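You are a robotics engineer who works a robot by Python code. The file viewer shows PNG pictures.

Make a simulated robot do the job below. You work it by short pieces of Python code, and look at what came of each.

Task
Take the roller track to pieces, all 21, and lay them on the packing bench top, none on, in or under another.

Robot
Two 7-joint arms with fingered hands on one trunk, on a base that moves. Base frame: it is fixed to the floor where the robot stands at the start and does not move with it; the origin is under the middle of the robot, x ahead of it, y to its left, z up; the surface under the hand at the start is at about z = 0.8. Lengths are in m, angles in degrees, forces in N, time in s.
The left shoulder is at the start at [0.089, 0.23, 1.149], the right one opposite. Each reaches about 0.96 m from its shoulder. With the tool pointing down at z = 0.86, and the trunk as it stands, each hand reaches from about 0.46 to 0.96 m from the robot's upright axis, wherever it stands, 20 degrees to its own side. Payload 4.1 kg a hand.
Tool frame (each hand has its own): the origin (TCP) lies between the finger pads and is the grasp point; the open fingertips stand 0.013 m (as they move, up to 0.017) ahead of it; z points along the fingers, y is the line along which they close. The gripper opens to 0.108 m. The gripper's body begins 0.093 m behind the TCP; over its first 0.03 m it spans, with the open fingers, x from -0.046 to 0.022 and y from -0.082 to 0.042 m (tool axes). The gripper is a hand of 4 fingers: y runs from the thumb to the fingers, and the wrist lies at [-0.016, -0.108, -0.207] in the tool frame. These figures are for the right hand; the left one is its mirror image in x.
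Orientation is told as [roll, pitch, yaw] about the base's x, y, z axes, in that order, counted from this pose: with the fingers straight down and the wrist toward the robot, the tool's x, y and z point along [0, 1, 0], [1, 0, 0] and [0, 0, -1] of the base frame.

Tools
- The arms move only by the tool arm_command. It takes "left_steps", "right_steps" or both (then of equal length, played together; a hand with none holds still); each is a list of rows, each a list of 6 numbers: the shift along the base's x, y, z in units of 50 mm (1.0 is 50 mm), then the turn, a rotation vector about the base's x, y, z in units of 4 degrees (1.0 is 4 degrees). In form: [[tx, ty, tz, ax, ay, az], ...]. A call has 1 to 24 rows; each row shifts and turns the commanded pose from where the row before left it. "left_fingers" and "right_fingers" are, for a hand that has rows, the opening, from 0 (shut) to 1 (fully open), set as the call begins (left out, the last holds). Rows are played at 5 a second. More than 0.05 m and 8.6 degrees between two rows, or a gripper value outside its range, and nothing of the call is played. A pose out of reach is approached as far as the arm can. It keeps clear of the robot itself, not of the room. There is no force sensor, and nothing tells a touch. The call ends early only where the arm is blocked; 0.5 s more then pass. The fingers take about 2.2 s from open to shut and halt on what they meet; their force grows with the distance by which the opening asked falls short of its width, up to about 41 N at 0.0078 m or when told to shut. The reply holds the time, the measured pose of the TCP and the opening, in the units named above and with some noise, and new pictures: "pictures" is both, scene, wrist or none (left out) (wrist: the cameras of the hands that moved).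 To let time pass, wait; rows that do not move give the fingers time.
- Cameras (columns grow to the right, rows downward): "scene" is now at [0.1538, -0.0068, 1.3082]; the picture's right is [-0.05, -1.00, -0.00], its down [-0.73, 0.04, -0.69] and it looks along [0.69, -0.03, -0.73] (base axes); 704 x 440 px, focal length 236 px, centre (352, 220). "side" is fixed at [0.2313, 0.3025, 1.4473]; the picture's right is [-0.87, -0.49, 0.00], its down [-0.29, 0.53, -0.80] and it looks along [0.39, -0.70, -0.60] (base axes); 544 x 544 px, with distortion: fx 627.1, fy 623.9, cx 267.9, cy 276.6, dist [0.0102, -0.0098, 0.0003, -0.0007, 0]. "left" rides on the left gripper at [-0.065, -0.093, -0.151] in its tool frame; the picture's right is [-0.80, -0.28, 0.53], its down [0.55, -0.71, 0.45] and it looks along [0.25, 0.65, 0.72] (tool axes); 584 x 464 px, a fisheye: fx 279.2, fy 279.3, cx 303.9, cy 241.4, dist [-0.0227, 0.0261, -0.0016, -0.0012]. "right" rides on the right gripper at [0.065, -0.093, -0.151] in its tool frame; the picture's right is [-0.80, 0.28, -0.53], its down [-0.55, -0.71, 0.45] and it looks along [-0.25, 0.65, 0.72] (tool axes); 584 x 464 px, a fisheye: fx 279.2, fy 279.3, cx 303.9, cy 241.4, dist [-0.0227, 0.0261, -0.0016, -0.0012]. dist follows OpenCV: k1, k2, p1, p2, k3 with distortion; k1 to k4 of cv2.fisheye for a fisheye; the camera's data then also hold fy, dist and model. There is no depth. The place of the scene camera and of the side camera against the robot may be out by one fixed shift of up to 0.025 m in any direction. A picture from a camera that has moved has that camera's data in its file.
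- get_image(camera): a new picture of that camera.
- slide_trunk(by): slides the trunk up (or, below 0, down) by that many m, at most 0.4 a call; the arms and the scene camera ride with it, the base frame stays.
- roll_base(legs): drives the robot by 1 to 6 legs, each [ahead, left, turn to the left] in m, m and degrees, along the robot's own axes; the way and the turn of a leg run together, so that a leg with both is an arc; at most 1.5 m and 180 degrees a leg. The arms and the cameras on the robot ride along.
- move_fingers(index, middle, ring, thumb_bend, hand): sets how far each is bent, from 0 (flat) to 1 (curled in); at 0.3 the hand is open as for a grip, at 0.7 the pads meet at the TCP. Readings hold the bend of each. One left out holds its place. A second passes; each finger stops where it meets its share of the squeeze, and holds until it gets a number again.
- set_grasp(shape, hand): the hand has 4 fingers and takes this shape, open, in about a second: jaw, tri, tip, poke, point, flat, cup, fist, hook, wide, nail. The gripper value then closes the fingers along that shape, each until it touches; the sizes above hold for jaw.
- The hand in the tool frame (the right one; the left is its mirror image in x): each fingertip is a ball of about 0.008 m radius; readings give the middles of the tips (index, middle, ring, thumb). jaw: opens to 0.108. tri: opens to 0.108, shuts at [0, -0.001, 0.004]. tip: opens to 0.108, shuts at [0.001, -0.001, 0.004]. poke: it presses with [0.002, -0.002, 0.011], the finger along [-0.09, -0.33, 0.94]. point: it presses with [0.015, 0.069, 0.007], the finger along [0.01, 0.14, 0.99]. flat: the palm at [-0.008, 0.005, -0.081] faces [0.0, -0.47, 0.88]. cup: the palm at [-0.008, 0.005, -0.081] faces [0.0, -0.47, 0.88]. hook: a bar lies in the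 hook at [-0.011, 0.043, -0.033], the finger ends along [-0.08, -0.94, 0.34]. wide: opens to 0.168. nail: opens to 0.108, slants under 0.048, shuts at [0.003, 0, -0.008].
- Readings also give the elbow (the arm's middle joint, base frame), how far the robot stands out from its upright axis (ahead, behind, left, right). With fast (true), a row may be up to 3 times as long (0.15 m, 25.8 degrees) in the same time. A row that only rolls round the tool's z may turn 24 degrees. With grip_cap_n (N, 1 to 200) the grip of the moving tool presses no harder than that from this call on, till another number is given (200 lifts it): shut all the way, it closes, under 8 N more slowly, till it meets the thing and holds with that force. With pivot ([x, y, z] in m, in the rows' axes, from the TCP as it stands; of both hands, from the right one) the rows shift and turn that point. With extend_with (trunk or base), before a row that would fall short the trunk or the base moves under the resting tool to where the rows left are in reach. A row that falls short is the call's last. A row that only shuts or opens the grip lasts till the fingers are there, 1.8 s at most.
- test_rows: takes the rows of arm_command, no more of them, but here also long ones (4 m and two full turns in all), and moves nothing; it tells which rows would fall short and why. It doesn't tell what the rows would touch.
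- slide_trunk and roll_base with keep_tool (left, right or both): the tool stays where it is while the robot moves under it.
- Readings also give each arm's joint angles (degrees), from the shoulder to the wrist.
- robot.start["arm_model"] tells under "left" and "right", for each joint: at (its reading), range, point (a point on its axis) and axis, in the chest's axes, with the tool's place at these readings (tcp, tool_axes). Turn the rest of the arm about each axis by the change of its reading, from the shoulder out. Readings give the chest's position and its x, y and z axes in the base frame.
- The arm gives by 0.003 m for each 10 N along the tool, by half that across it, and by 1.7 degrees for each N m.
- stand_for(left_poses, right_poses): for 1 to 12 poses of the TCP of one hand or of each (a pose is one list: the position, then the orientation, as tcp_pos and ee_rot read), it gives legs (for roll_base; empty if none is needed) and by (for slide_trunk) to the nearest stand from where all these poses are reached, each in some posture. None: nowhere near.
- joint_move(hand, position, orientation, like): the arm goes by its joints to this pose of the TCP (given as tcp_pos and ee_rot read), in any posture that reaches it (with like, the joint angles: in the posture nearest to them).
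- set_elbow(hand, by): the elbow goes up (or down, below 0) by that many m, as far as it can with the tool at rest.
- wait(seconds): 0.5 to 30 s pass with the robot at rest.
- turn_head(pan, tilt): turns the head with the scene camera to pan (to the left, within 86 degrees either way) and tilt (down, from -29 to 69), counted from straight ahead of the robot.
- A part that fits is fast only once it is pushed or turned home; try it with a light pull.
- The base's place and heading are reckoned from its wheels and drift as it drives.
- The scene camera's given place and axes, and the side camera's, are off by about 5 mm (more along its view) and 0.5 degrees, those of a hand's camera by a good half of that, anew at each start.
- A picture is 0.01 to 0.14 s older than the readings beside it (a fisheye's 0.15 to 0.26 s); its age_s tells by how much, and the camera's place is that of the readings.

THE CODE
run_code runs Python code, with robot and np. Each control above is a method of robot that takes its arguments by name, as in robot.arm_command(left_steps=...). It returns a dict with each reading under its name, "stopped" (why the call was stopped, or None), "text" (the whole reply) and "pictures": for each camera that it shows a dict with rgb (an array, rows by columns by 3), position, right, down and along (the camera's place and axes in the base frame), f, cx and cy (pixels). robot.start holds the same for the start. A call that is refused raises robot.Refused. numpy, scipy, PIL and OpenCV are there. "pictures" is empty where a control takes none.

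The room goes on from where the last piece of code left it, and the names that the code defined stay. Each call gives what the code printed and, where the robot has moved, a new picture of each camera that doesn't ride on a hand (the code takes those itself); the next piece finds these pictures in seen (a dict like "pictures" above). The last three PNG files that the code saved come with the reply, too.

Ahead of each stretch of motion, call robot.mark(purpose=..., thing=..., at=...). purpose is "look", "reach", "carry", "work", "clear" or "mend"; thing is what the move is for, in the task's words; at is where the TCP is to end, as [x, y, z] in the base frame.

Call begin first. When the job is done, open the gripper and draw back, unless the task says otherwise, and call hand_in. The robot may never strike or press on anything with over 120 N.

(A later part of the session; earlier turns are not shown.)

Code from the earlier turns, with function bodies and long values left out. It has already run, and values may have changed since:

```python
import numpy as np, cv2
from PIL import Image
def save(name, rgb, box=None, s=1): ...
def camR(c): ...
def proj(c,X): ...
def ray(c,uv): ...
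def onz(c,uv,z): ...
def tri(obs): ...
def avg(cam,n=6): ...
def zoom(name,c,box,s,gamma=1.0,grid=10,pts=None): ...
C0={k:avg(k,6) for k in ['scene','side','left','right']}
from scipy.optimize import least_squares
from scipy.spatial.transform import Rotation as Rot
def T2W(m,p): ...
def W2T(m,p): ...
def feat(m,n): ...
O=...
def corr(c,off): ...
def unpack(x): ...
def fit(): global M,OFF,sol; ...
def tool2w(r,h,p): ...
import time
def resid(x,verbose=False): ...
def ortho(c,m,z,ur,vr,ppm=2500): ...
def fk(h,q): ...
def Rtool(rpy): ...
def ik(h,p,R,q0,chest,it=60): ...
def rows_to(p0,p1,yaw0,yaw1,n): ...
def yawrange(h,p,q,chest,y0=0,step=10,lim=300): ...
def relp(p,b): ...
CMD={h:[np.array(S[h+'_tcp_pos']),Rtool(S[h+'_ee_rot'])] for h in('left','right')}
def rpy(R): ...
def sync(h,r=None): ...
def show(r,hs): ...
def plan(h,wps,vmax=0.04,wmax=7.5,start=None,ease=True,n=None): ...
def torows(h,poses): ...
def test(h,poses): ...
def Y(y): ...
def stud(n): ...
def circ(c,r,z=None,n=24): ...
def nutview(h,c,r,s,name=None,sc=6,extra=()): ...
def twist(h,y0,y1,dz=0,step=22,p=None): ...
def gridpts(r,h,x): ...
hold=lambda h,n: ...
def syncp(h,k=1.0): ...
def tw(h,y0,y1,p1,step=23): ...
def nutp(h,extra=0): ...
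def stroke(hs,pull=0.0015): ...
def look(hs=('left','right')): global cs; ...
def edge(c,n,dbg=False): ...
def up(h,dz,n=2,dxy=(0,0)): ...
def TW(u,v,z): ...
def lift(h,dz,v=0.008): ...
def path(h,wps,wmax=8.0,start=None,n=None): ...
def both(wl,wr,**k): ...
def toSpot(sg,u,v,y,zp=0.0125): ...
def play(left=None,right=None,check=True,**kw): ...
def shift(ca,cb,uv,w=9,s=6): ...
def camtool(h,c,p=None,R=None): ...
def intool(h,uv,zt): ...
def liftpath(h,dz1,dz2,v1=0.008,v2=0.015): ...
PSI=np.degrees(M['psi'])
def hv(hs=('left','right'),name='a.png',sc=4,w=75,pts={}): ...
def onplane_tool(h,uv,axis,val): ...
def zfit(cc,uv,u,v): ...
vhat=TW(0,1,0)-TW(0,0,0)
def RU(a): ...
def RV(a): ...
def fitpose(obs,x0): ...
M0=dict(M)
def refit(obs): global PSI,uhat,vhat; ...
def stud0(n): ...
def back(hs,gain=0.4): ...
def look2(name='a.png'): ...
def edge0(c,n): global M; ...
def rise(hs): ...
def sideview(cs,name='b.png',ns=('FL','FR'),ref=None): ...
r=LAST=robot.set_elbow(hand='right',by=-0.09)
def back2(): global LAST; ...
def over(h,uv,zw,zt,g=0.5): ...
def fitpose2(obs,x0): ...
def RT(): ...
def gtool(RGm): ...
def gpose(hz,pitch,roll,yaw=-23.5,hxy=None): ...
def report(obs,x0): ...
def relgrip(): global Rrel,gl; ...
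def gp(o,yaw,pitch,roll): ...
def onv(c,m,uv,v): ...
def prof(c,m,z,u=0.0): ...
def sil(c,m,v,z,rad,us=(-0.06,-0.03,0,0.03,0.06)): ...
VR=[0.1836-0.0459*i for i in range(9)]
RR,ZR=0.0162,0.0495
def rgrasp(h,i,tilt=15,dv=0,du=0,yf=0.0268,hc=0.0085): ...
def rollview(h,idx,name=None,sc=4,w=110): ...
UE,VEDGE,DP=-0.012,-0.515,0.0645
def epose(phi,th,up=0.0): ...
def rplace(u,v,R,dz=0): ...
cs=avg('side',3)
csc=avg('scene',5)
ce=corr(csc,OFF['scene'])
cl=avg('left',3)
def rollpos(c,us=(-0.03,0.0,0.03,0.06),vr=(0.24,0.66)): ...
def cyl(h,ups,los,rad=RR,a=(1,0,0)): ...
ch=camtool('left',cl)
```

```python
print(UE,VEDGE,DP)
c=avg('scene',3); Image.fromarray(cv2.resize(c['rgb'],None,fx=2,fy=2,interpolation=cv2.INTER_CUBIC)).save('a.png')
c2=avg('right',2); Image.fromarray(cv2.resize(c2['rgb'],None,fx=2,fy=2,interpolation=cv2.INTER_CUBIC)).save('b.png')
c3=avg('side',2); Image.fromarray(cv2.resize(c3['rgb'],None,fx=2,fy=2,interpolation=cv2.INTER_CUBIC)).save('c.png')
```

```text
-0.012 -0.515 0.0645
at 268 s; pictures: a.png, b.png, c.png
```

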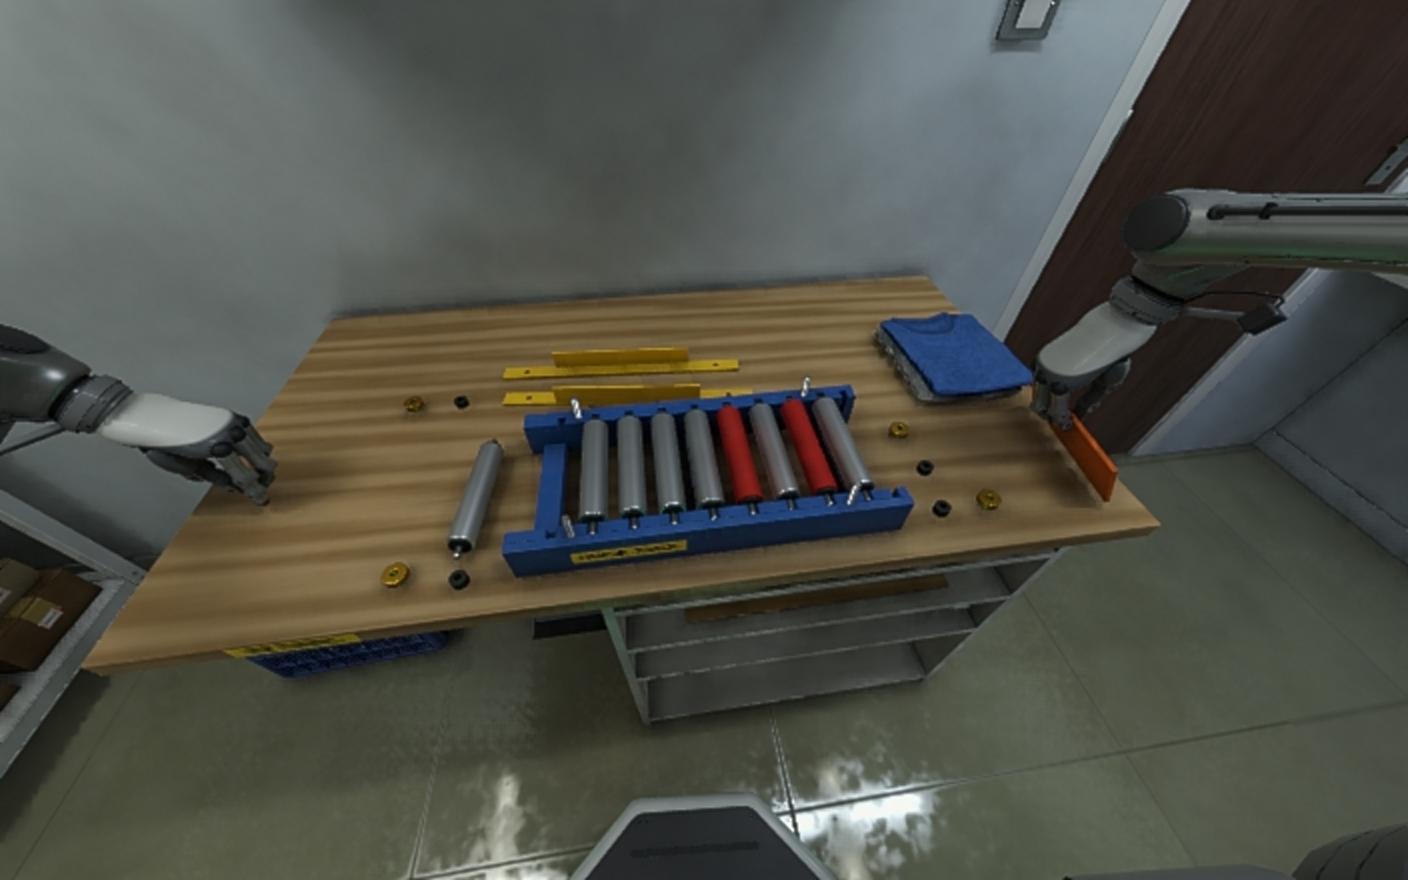

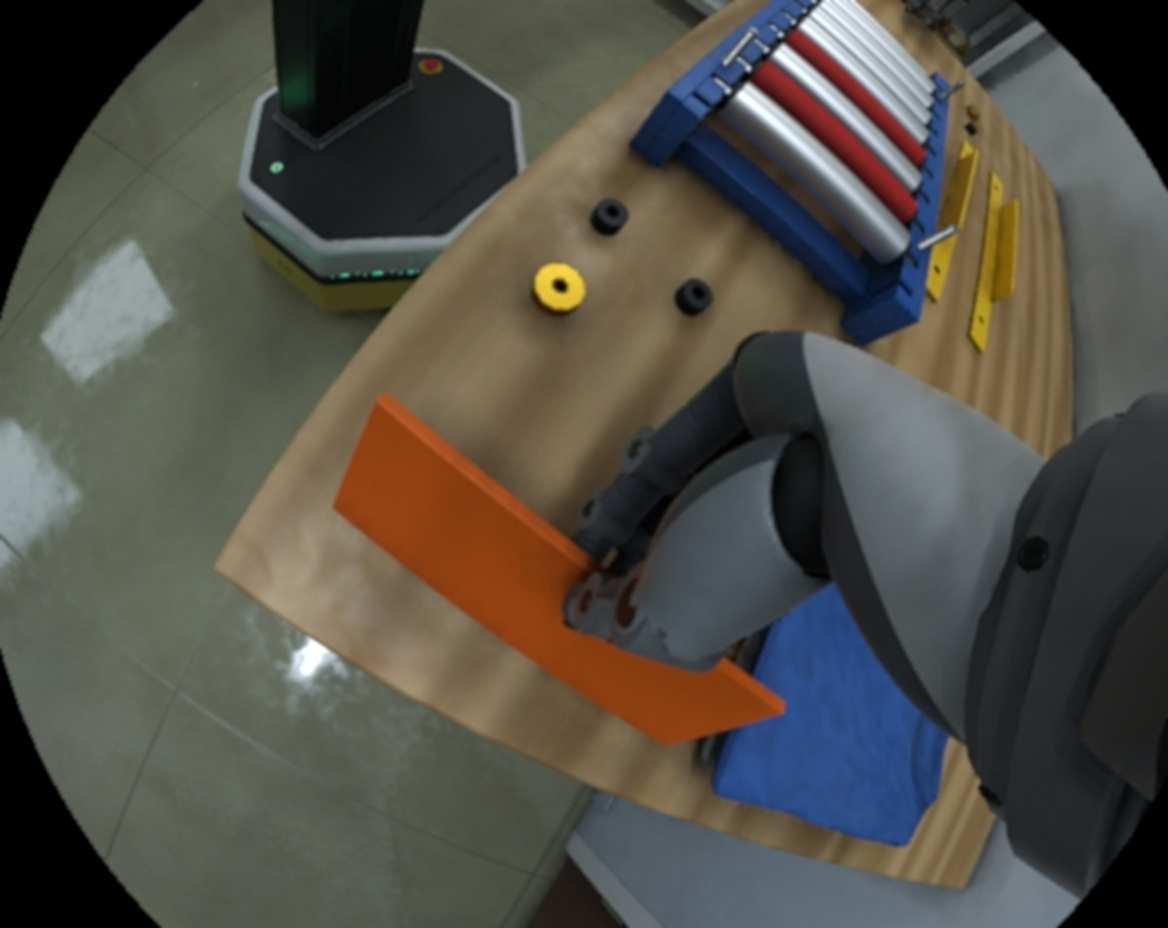

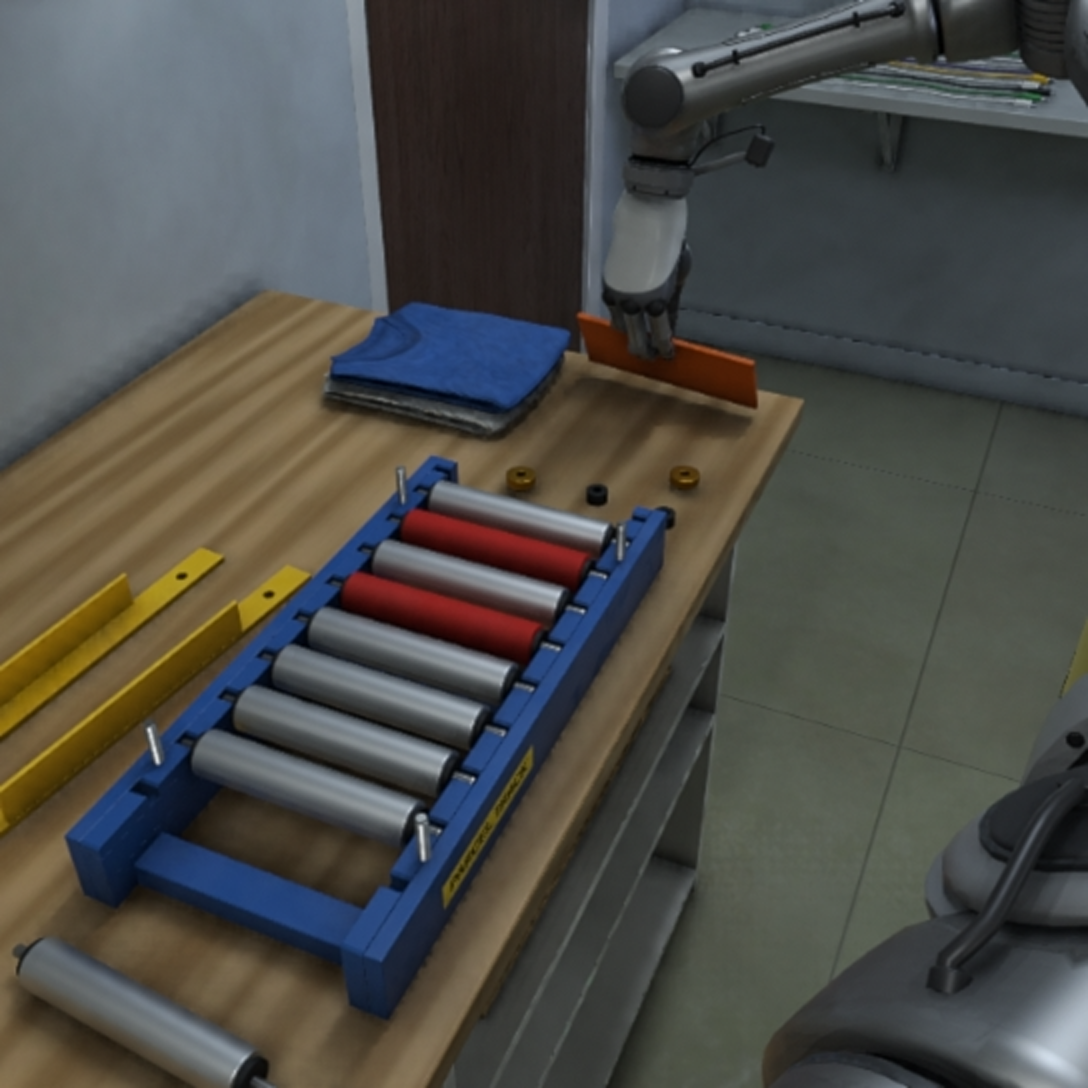

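```python
print(OFF); print(M, M0)
zoom('a.png',c3,(270,135,410,225),8,0.7,grid=10)
zoom('b.png',c2,(150,180,410,390),4,0.7,grid=20)
zoom('c.png',c,(500,170,590,270),10,0.7,grid=10)
```

```text
{'scene': array([ 0.0110547 ,  0.00393606, -0.00899927, -0.0024    ,  0.00225037,
        0.0038926 ]), 'side': array([ 1.28538868e-02, -4.88817307e-05,  2.69345025e-03,  5.45318292e-03,
        3.58766752e-03,  2.66258693e-03]), 'left': array([ 0.00095111, -0.00076716,  0.00560355,  0.00162104,  0.00249374,
       -0.00054038]), 'right': array([ 0.0036201 ,  0.00377779, -0.00629029,  0.00127676, -0.00192212,
       -0.0068106 ])}
{'cx': np.float64(0.6222759638183095), 'cy': np.float64(-0.24689327308613065), 'psi': np.float64(0.08975929807668766), 'zb': np.float64(0.8068316169009899), 'Wo': np.float64(0.10847073182312435), 'Wi': np.float64(0.08282820436012323), 'L': np.float64(0.23363937859881706), 'H': np.float64(0.054406502885477784), 'Lg': np.float64(0.1994482417573797), 'tg': np.float64(0.006028869783202696), 'Lf': np.float64(0.11412213215911797), 'Hf': np.float64(0.09070372648497999), 'Uf': np.float64(0.08496640546061483), 'Ls': np.float64(0.16044016442943249), 'Us': np.float64(0.09551022479602003), 'Hs': np.float64(0.08821476168077808), 'Ve': np.float64(0.2182963254295972), 'We': np.float64(0.09438817056375924), 'He': np.float64(0.09896042829204779)} {'cx': np.float64(0.622770066169765), 'cy': np.float64(-0.24881609676637415), 'psi': np.float64(0.08914819944464868), 'zb': np.float64(0.8068316169009899), 'Wo': np.float64(0.10847073182312435), 'Wi': np.float64(0.08282820436012323), 'L': np.float64(0.23363937859881706), 'H': np.float64(0.054406502885477784), 'Lg': np.float64(0.1994482417573797), 'tg': np.float64(0.006028869783202696), 'Lf': np.float64(0.11412213215911797), 'Hf':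 np.float64(0.09070372648497999), 'Uf': np.float64(0.08496640546061483), 'Ls': np.float64(0.16044016442943249), 'Us': np.float64(0.09551022479602003), 'Hs': np.float64(0.08821476168077808), 'Ve': np.float64(0.2182963254295972), 'We': np.float64(0.09438817056375924), 'He': np.float64(0.09896042829204779)}
at 268 s; pictures: a.png, b.png, c.png
```

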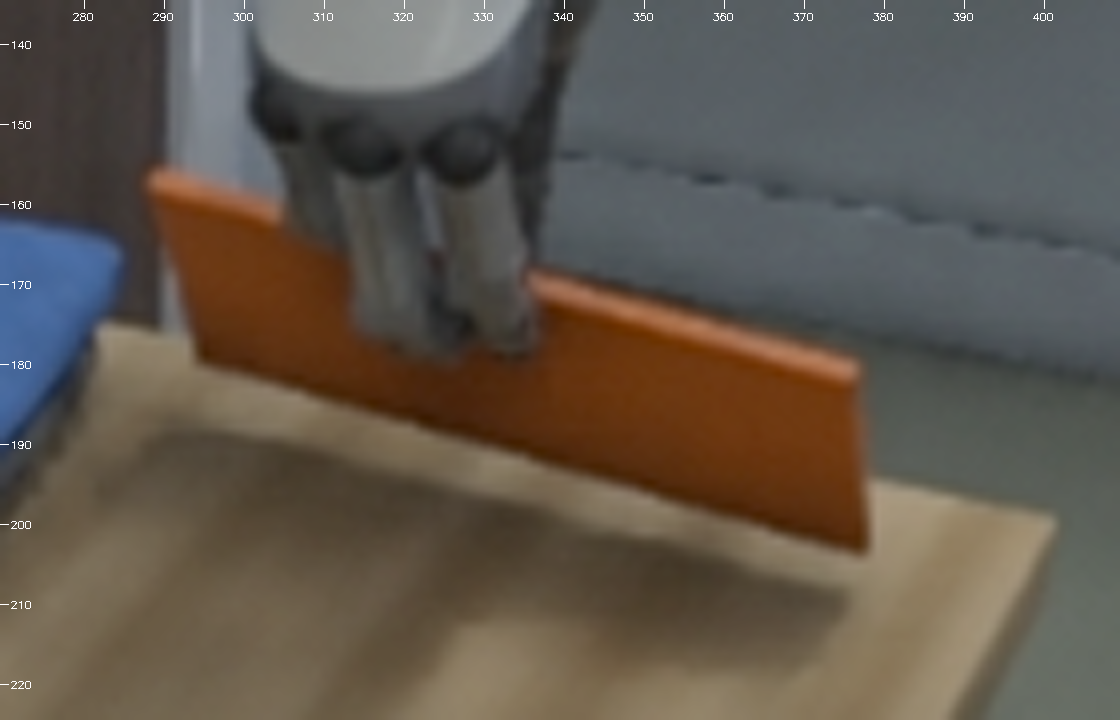

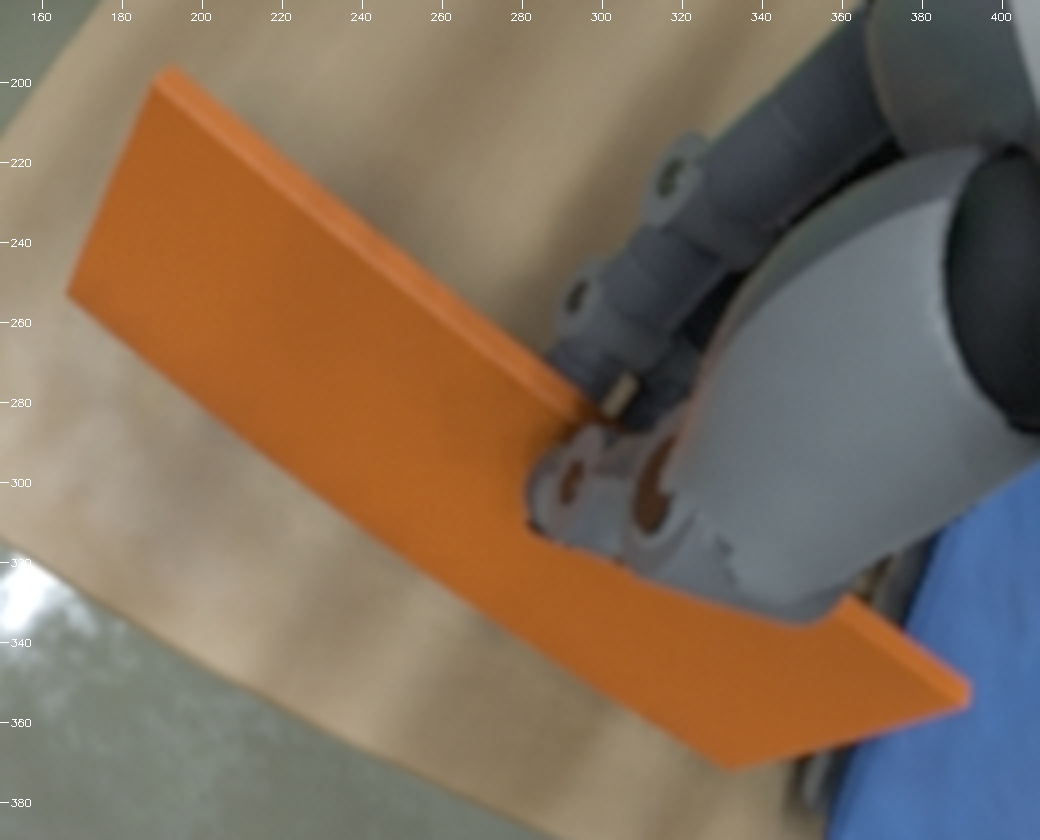

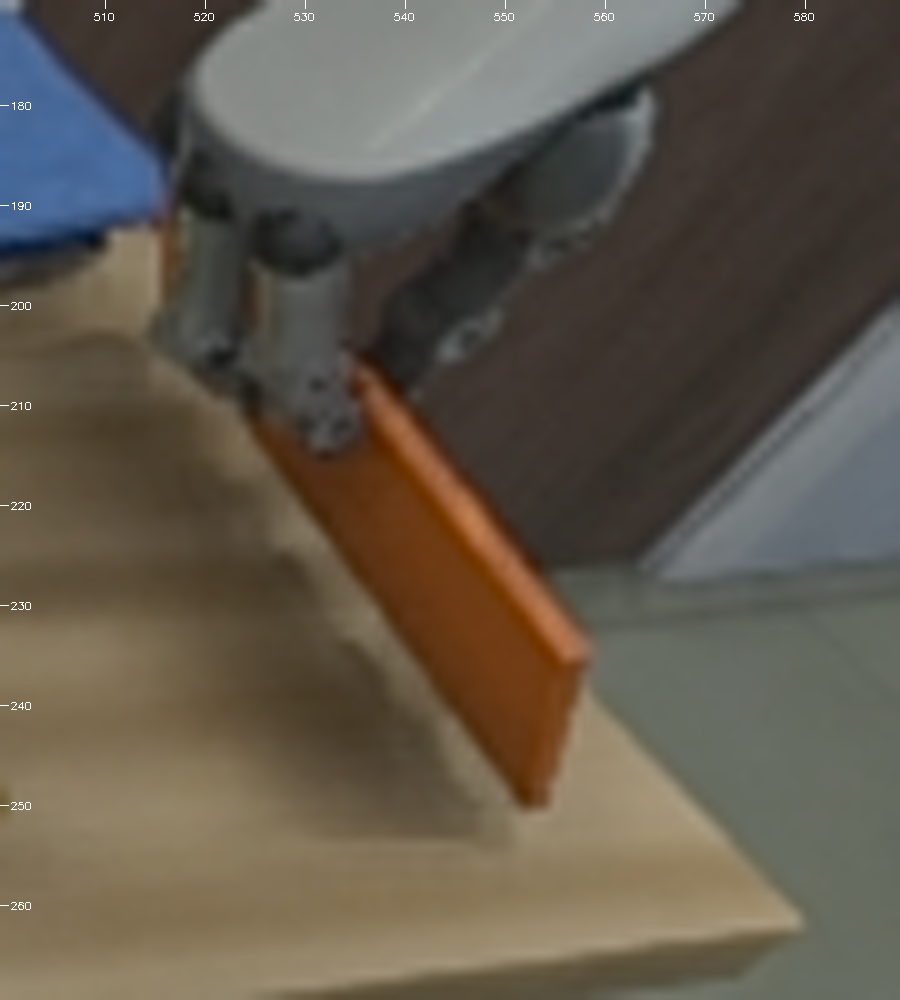

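```python
from scipy.optimize import least_squares
cS=corr(c3,OFF['side']); cH=camtool('right',c2); cC=corr(c,OFF['scene'])
# corner signs (su, sv, sz)
obs=[(cS,M0,(1,1,1),(288,158)),(cS,M0,(-1,1,1),(376.5,182.3)),(cS,M0,(-1,1,-1),(378.3,203.7)),(cS,M0,(1,1,-1),(294.3,179.5)),
(cH,M,(-1,-1,1),(187.5,201)),(cH,M,(-1,1,1),(193,195.5)),(cH,M,(-1,-1,-1),(166,253)),(cH,M,(1,-1,-1),(333,372)),(cH,M,(1,-1,1),(392,356)),(cH,M,(1,1,1),(393,349.5)),
(cC,M,(-1,1,1),(555.7,236)),(cC,M,(-1,-1,1),(558.6,235.5)),(cC,M,(-1,1,-1),(551.5,250.3)),(cC,M,(-1,-1,-1),(554.3,250))]
def cor(x,s): return x[:3]+Rot.from_rotvec(x[3:6]).apply(np.array(s)*x[6:9]/2)
def res(x): return np.concatenate([proj(cc,T2W(m,cor(x,s)))[0]-uv for cc,m,s,uv in obs])
r=least_squares(res,[UE,-0.5,0.04,-0.3,0,0,0.189,0.0045,0.075]); x=r.x
print(x.round(4),np.degrees(x[3:6]).round(1),r.fun.round(1))
for s in [(1,1,1),(-1,1,1),(1,1,-1),(-1,1,-1)]: print(s,cor(x,s).round(4))
print(W2T(M,np.array(LAST['right_tcp_pos'])))
```

```text
[-0.0145 -0.5068  0.0424 -0.4702 -0.0112 -0.1026  0.1903  0.0061  0.0734] [-26.9  -0.6  -5.9] [-0.6 -0.8 -0.8 -0.2 -0.9  0.3 -1.1 -0.4 -0.3 -0.6 -0.2  0.1 -0.   0.2
  0.1  0.1 -0.6 -0.2 -0.5 -0.1 -0.1 -0.3  0.  -0.6  0.2  0.3  0.1 -0. ]
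(1, 1, 1) [ 0.0809 -0.4966  0.077 ]
(-1, 1, 1) [-0.1084 -0.4783  0.0704]
(1, 1, -1) [ 0.0799 -0.5298  0.0116]
(-1, 1, -1) [-0.1093 -0.5115  0.005 ]
[-0.01272569 -0.49084198  0.06796838]
at 268 s; pictures: none, as the robot has not moved
```

```python
VEDGE=-0.520; DP=0.063
def epose(phi,th,up=0.0):
    R=RU(-th)@Y(90+PSI+5.5); f=np.radians(phi)
    return TW(UE,VEDGE+DP*np.sin(f),DP*np.cos(f)+0.003*np.sin(f)+up)-R@np.array([0,-0.0015,0.004]),R
arc=path('right',[(*epose(30,25),0.006),(*epose(42,35),0.008),(*epose(54,43),0.008),(*epose(66,50),0.008),(*epose(75,55),0.006)],wmax=5)
print(len(arc),test('right',arc)[:200]); print(W2T(M,arc[-1][0]))
robot.mark(purpose='carry',thing='end stop',at=list(map(float,arc[-1][0])))
play(right=arc,grip_cap_n=14)
c=avg('scene',2);c2=avg('right',2);c3=avg('side',2)
zoom('a.png',c3,(270,135,410,245),8,0.7,grid=10)
zoom('b.png',c2,(100,130,440,440),3,0.7,grid=20)
zoom('c.png',c,(470,170,590,270),8,0.7,grid=10)
```

```text
10 every row is in reach
[-0.01214377 -0.45501366  0.02027461]
right t 273.9 pos [0.6512, -0.7017, 0.8286] rot [7.5, 54.9, 104.4] w 0.0028 err mm [ 0.2 -0.5  1.5] stopped None
   tips [[0.0089, 0.0068, 0.004], [-0.011, 0.0043, 0.0055], [-0.027, -0.0044, -0.0712], [0.0004, -0.0107, 0.0024]] q [89.3, 73.2, -112.4, 109.4, 82.1, -70.4, -44.0]
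at 275 s; pictures: scene, side, a.png, b.png, c.png
```

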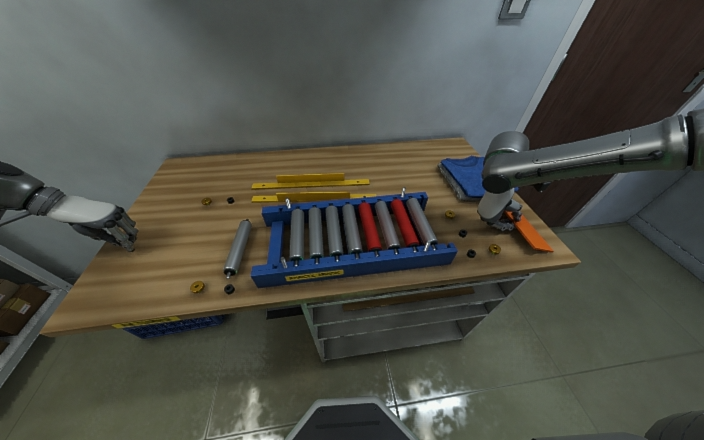

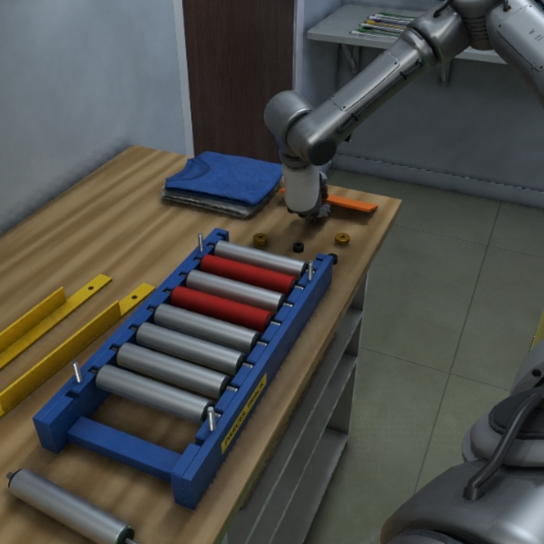

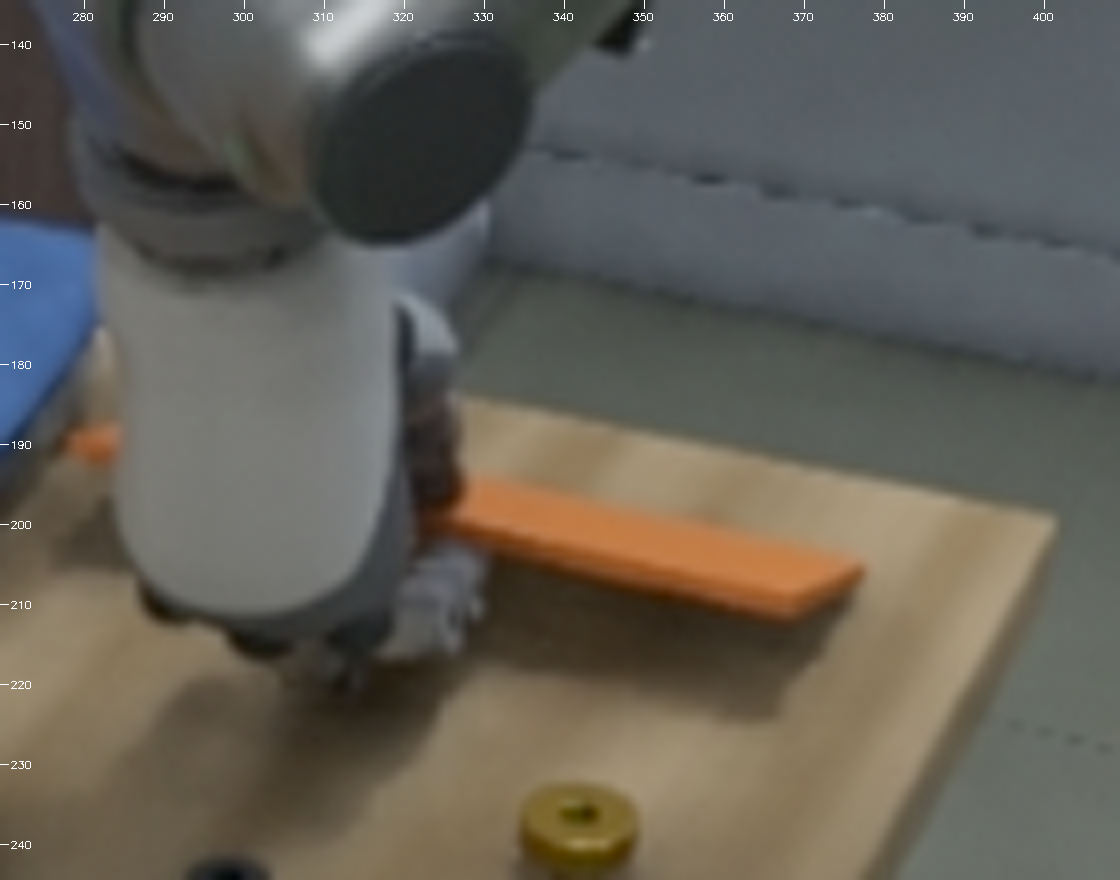

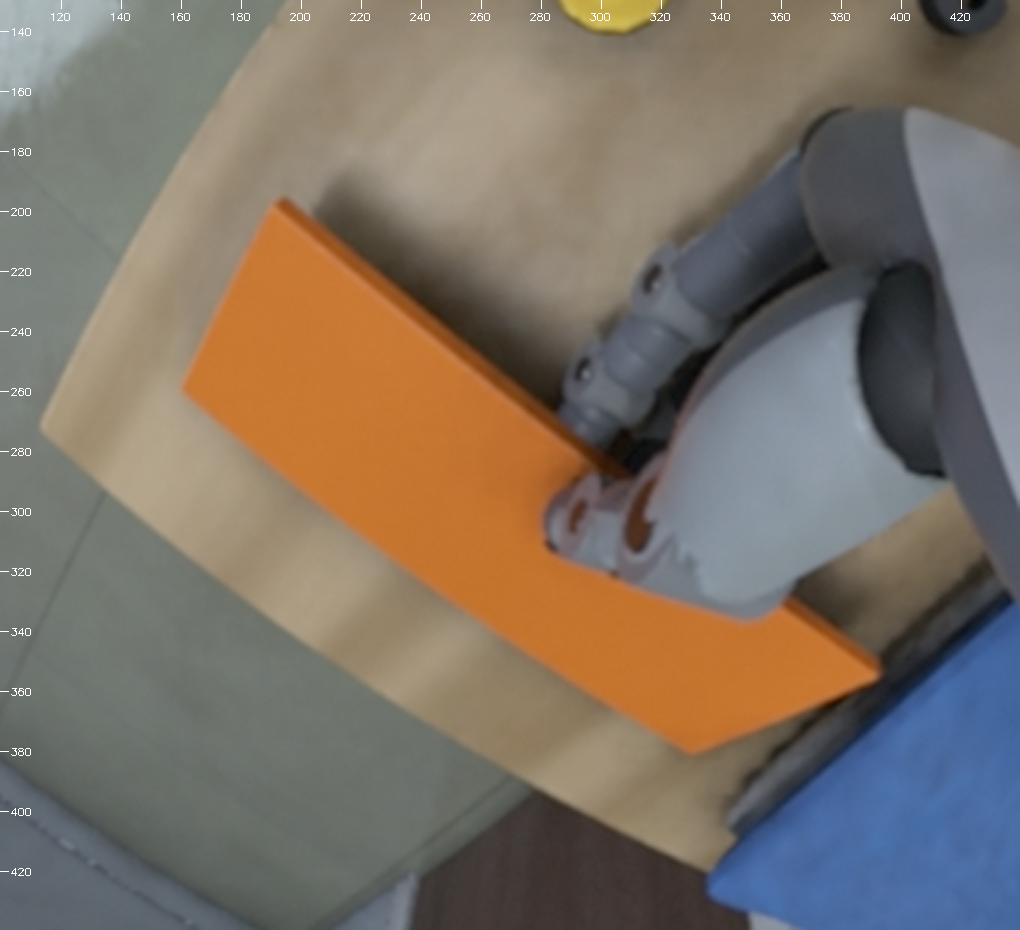

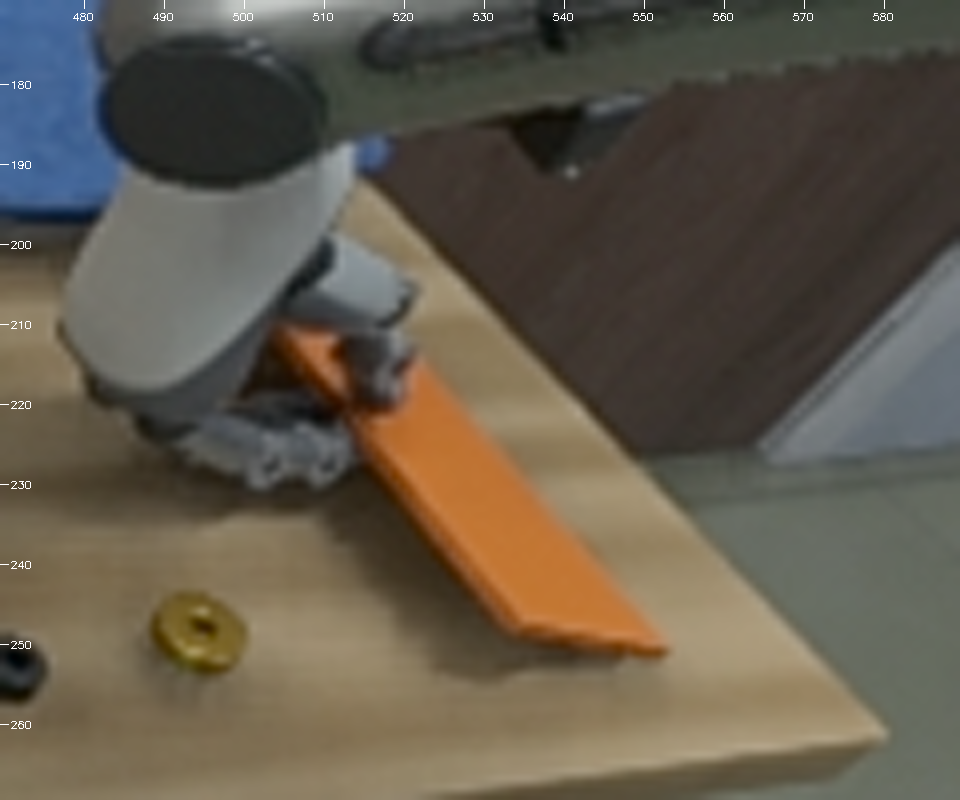

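```python
p0,R0=CMD['right']; tipc=np.array([0,0.0056,0.0047])
t0=W2T(M,np.array(LAST['right_tcp_pos'])+R0@tipc); print(t0)
def ep2(th,dv,z):
    R=RU(-th)@Y(90+PSI+5.5*th/55); return TW(t0[0],t0[1]+dv,z)-R@tipc,R
out=path('right',[(*ep2(42,0.003,0.013),0.008),(*ep2(28,0.009,0.012),0.008),(*ep2(14,0.018,0.0115),0.008),(*ep2(10,0.028,0.012),0.006)],wmax=6)
print(len(out),test('right',out)[:100])
robot.mark(purpose='clear',thing='end stop',at=list(map(float,out[-1][0])))
r=robot.move_fingers(thumb_bend=0.36,hand='right'); print(r['right_fingertips'],r['right_bend'])
play(right=out)
c=avg('scene',2);c2=avg('right',2);c3=avg('side',2)
zoom('a.png',c3,(270,135,410,245),8,0.7,grid=10)
zoom('b.png',c2,(100,130,440,440),3,0.7,grid=20)
zoom('c.png',c,(470,170,590,270),8,0.7,grid=10)
```

```text
[-0.01249748 -0.45622132  0.01450644]
25 every row is in reach
[[0.0102, 0.0077, 0.0037], [-0.0084, 0.0043, 0.0051], [-0.027, -0.0044, -0.0712], [-0.0055, -0.0515, 0.0025]] [0.7, 0.7, 1.0, 0.4]
right t 284.5 pos [0.6481, -0.675, 0.8271] rot [22.6, 51.1, -147.6] w 0.0476 err mm [ 0.7 -2.1  1.2] stopped None
   tips [[0.0092, 0.0073, 0.0046], [-0.0084, 0.0043, 0.0051], [-0.027, -0.0044, -0.0712], [-0.0056, -0.0532, 0.0028]] q [83.4, 91.9, -116.8, 128.7, 49.8, -50.7, -125.0]
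at 285 s; pictures: scene, side, a.png, b.png, c.png
```

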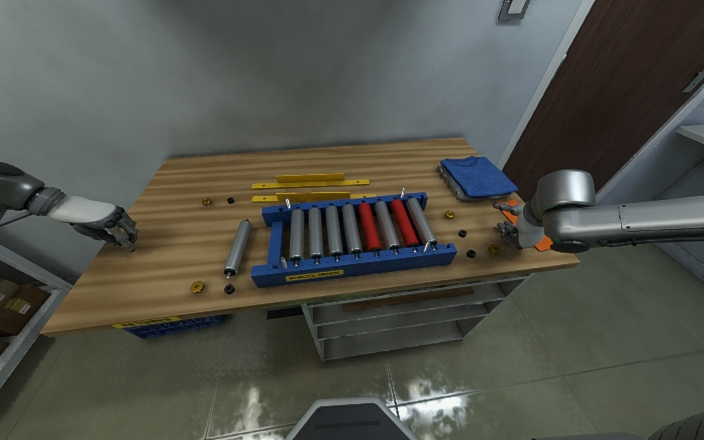

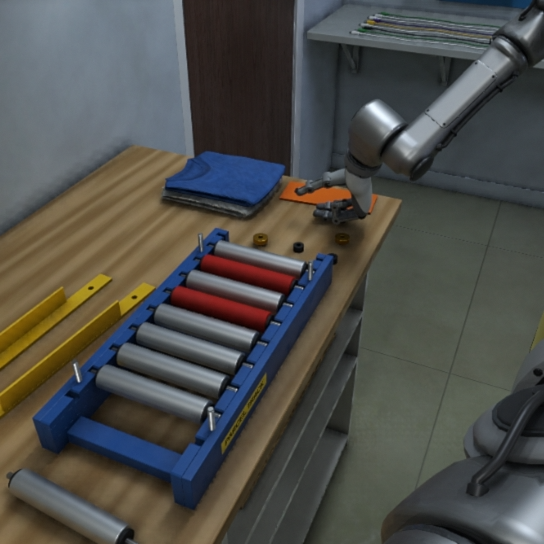

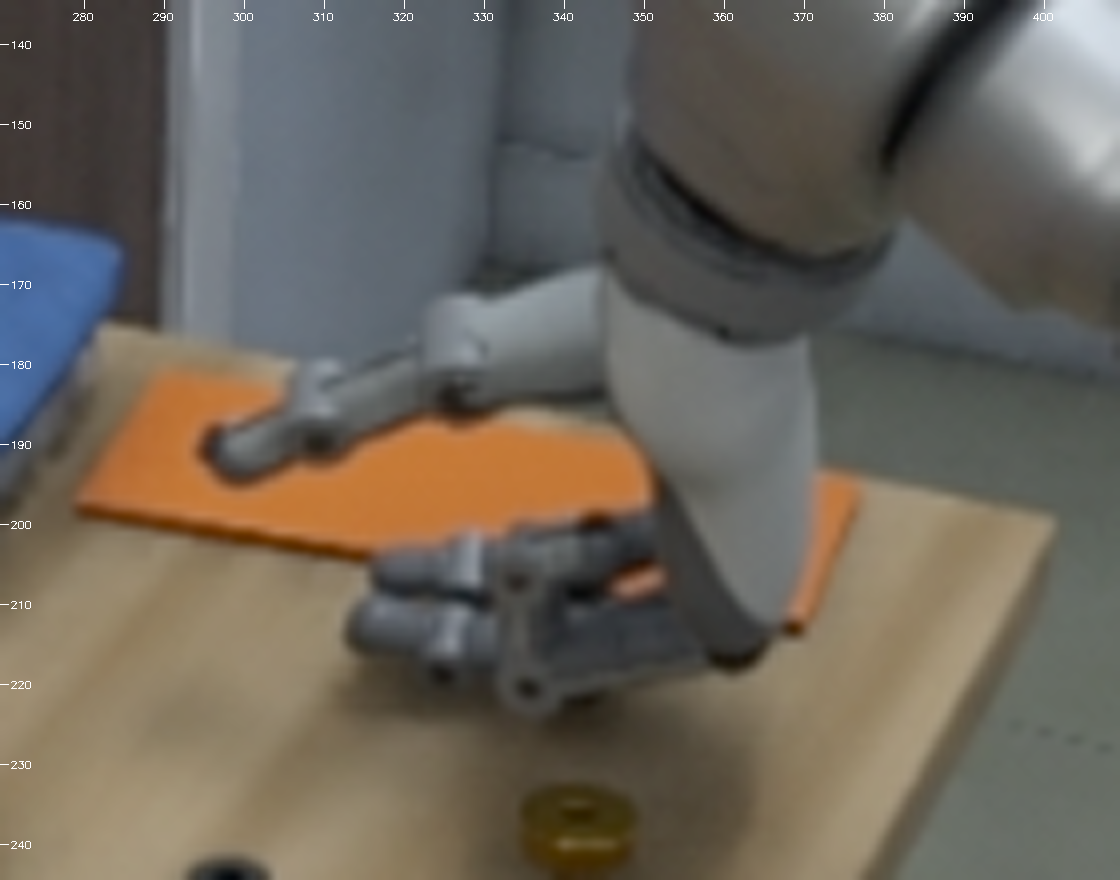

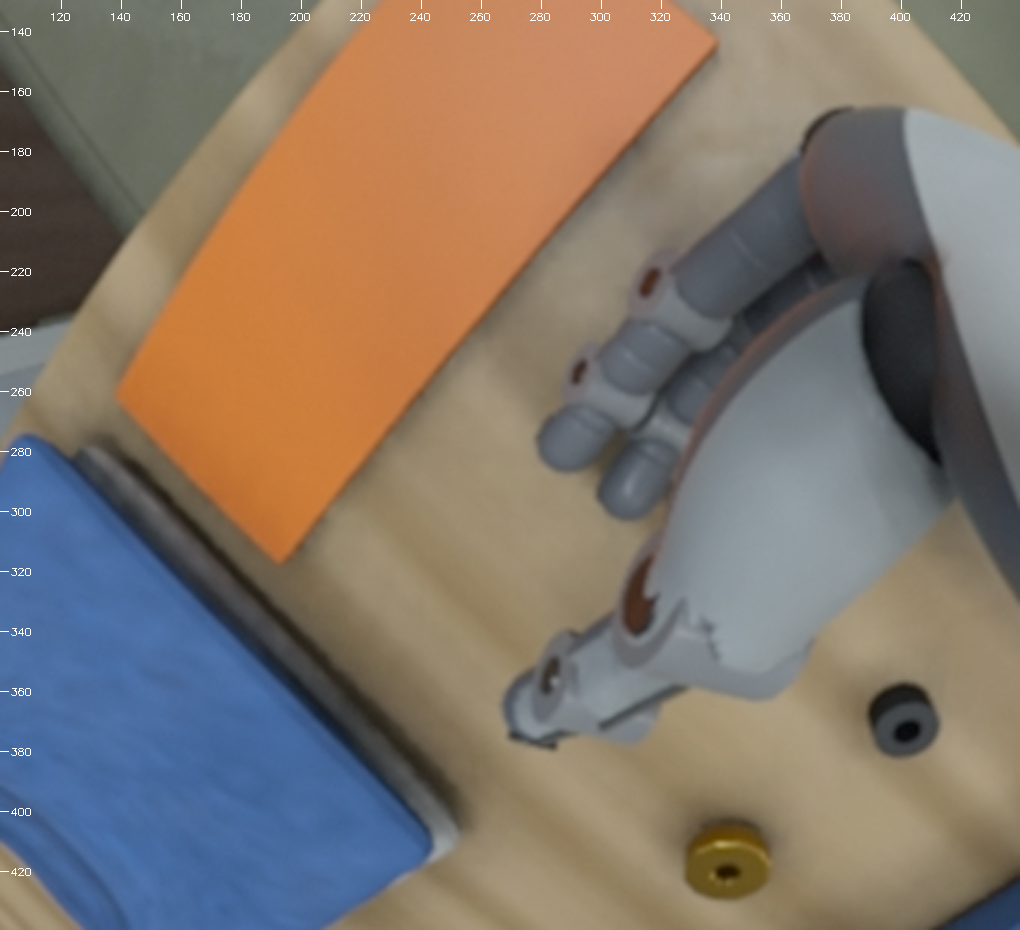

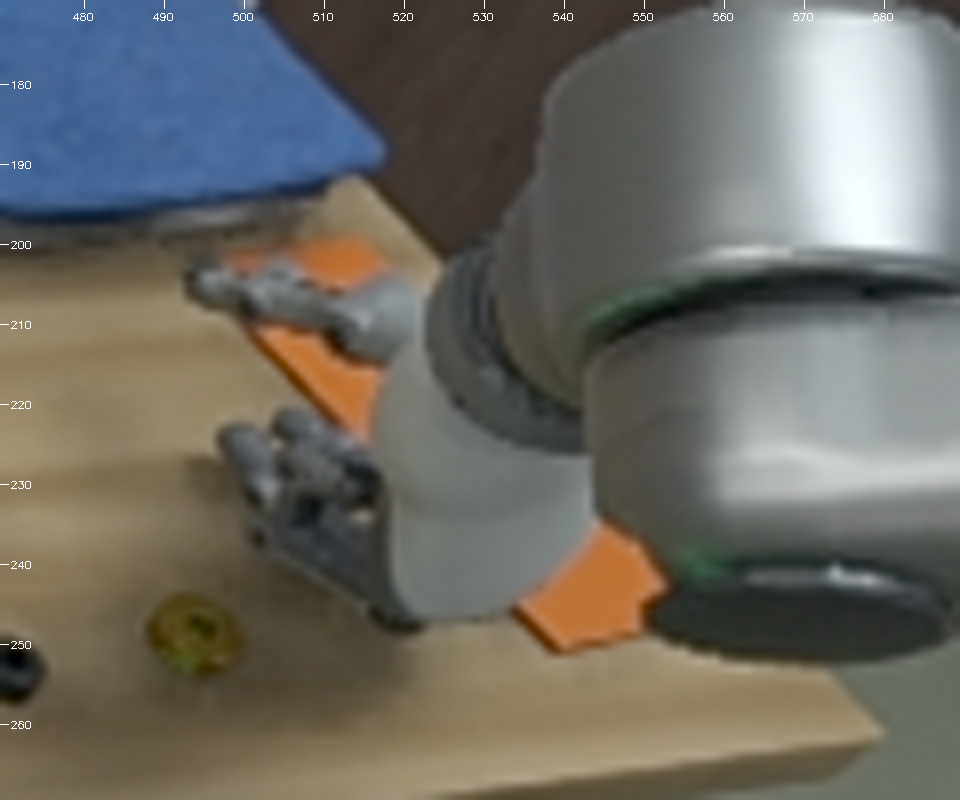

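```python
import types, dis
R0=np.array([[0,1,0],[1,0,0],[0,0,-1.]])
used={}
def names(co):
    s={i.argval for i in dis.get_instructions(co) if i.opname in('LOAD_GLOBAL','LOAD_NAME')}
    for k in co.co_consts:
        if isinstance(k,types.CodeType): s|=names(k)
    return s
for n_,f_ in list(globals().items()):
    if isinstance(f_,types.FunctionType) and f_.__globals__ is globals():
        for g_ in names(f_.__code__):
            if g_ in globals() and not isinstance(globals()[g_],(types.FunctionType,types.ModuleType,type)): used.setdefault(g_,[]).append(n_)
print(used)
print(np.degrees(Rot.from_matrix(Rtool(LAST['right_ee_rot'])@CMD['right'][1].T).magnitude()))
im_=ortho(corr(c,OFF['scene']),M,0.005,(-0.2,0.2),(-0.6,-0.2),2000); im2_=ortho(corr(c3,OFF['side']),M0,0.005,(-0.2,0.2),(-0.6,-0.2),2000)
im3_=ortho(camtool('right',c2),M,0.005,(-0.2,0.2),(-0.6,-0.2),2000)
Image.fromarray(np.hstack([im2_,im3_])).save('a.png')
```

```text
{'robot': ['avg', 'test', '_play', 'back2'], 'CAMS': ['unpack', 'fit', 'resid0'], 'FIX': ['resid'], 'x0': ['fit'], 'M': ['fit', 'stud', 'TW', 'fitpose', 'refit', 'edge0', 'RT', 'gpose', 'report', 'relgrip', 'gp', 'rollview', 'rollpos'], 'OFF': ['fit', 'nutview', 'sideview', 'edge', 'camtool', 'rollpos'], 'OBS': ['fit', 'resid0'], 'sol': ['fit'], 'R0': ['tool2w', 'Rtool', 'rpy', 'gtool'], 'AM': ['fk', 'ik'], 'obs': ['res'], 'CMD': ['sync', 'show', 'plan', 'torows', 'play', 'twist', 'f', 'hold', 'syncp', 'tw', 'back', 'up', 'lift', 'path', '_play', 'over', 'liftpath', 'relgrip'], 'LAST': ['sync', 'syncp', 'back', 'look', 'hv', 'camtool', 'report', 'rollview'], 'C0': ['sideview', 'intool', 'onplane_tool', 'cyl'], 'PITCH': ['nutp', 'rise'], 'ZN': ['nutp'], 'JOB': ['nutp', 'back', 'stroke', 'look', 'rise', 'look2'], 'cs': ['look'], 'E0': ['rise'],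 'NOM': ['camtool'], 'NAX': ['camtool'], 'uhat': ['RU'], 'vhat': ['RV'], 'M0': ['stud0', 'edge0'], 'B': ['look2', 'back2'], 'gl': ['gpose', 'gp'], 'holeL': ['gpose'], 'hole0': ['gpose'], 'Lg': ['report'], 'uo': ['report'], 'ui': ['report'], 'RG': ['relgrip'], 'xg': ['relgrip'], 'Rrel': ['gp'], 'PSI': ['rgrasp', 'epose', 'ep2'], 'VR': ['rgrasp', 'rollview'], 'ZR': ['rgrasp', 'rollview'], 'RR': ['rollview', 'rplace', 'rollpos'], 'DP': ['epose'], 'VEDGE': ['epose'], 'UE': ['epose'], 't0': ['ep2'], 'tipc': ['ep2']}
0.48236800553632087
at 285 s; pictures: a.png
```

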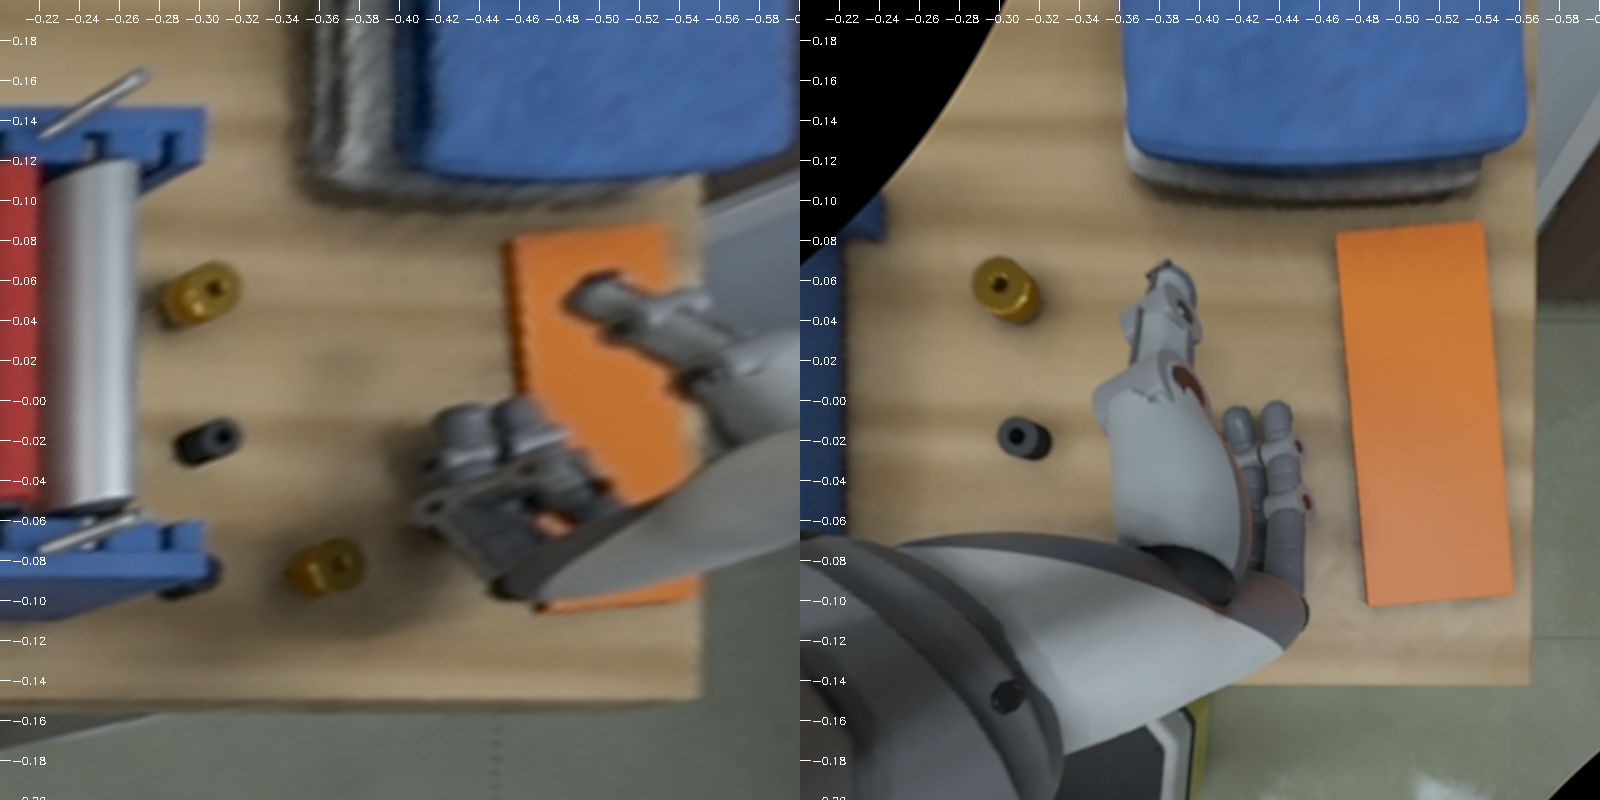

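```python
def rgrasp(h,i,tilt=30,dv=0,du=0,yf=0.0285,hc=0.005,up=0):
    sg=1 if h=='left' else -1
    R=RU(-sg*tilt)@Y(PSI-sg*90)
    tip=TW(du,VR[i]-sg*0.02295+dv,ZR+hc+up)
    return tip-R@np.array([0,yf,0.004]),R
def slerp(Ra,Rb,f): return Rot.from_rotvec(f*Rot.from_matrix(Rb@Ra.T).as_rotvec()).as_matrix()@Ra
syncp('right',0.5); syncp('left',0.5)
pl_,Rl_=rgrasp('left',1,30,up=0.028); pr_,Rr_=rgrasp('right',8,25,up=0.028)
Rc_=CMD['right'][1]
wr=[(TW(-0.015,-0.415,0.055),slerp(Rc_,Rr_,0.08),0.02),(TW(-0.01,-0.33,0.10),slerp(Rc_,Rr_,0.55),0.03),(pr_+[0,0,0.015]-0.03*vhat,slerp(Rc_,Rr_,0.92),0.03),(pr_,Rr_,0.02)]
wl=[(TW(0.04,0.52,0.06),slerp(CMD['left'][1],Rl_,0.1),0.03),(TW(0.01,0.25,0.095),slerp(CMD['left'][1],Rl_,0.8),0.04),(pl_,Rl_,0.025)]
Lp,Rp=both(wl,wr)
print(len(Lp),len(Rp)); print(test('left',Lp)[:300]); print(test('right',Rp)[:400])
print(W2T(M,pl_),W2T(M,pr_),rpy(Rl_),rpy(Rr_))
```

```text
19 19
every row is in reach
every row is in reach
[-6.93889390e-18  1.41431724e-01  7.17141016e-02] [-6.59194921e-17 -1.88170245e-01  7.40806107e-02] [-6.36110936e-15 -3.00000000e+01 -8.48571710e+01] [ 6.36110936e-15 -2.50000000e+01  9.51428290e+01]
at 288 s; pictures: scene, side
```

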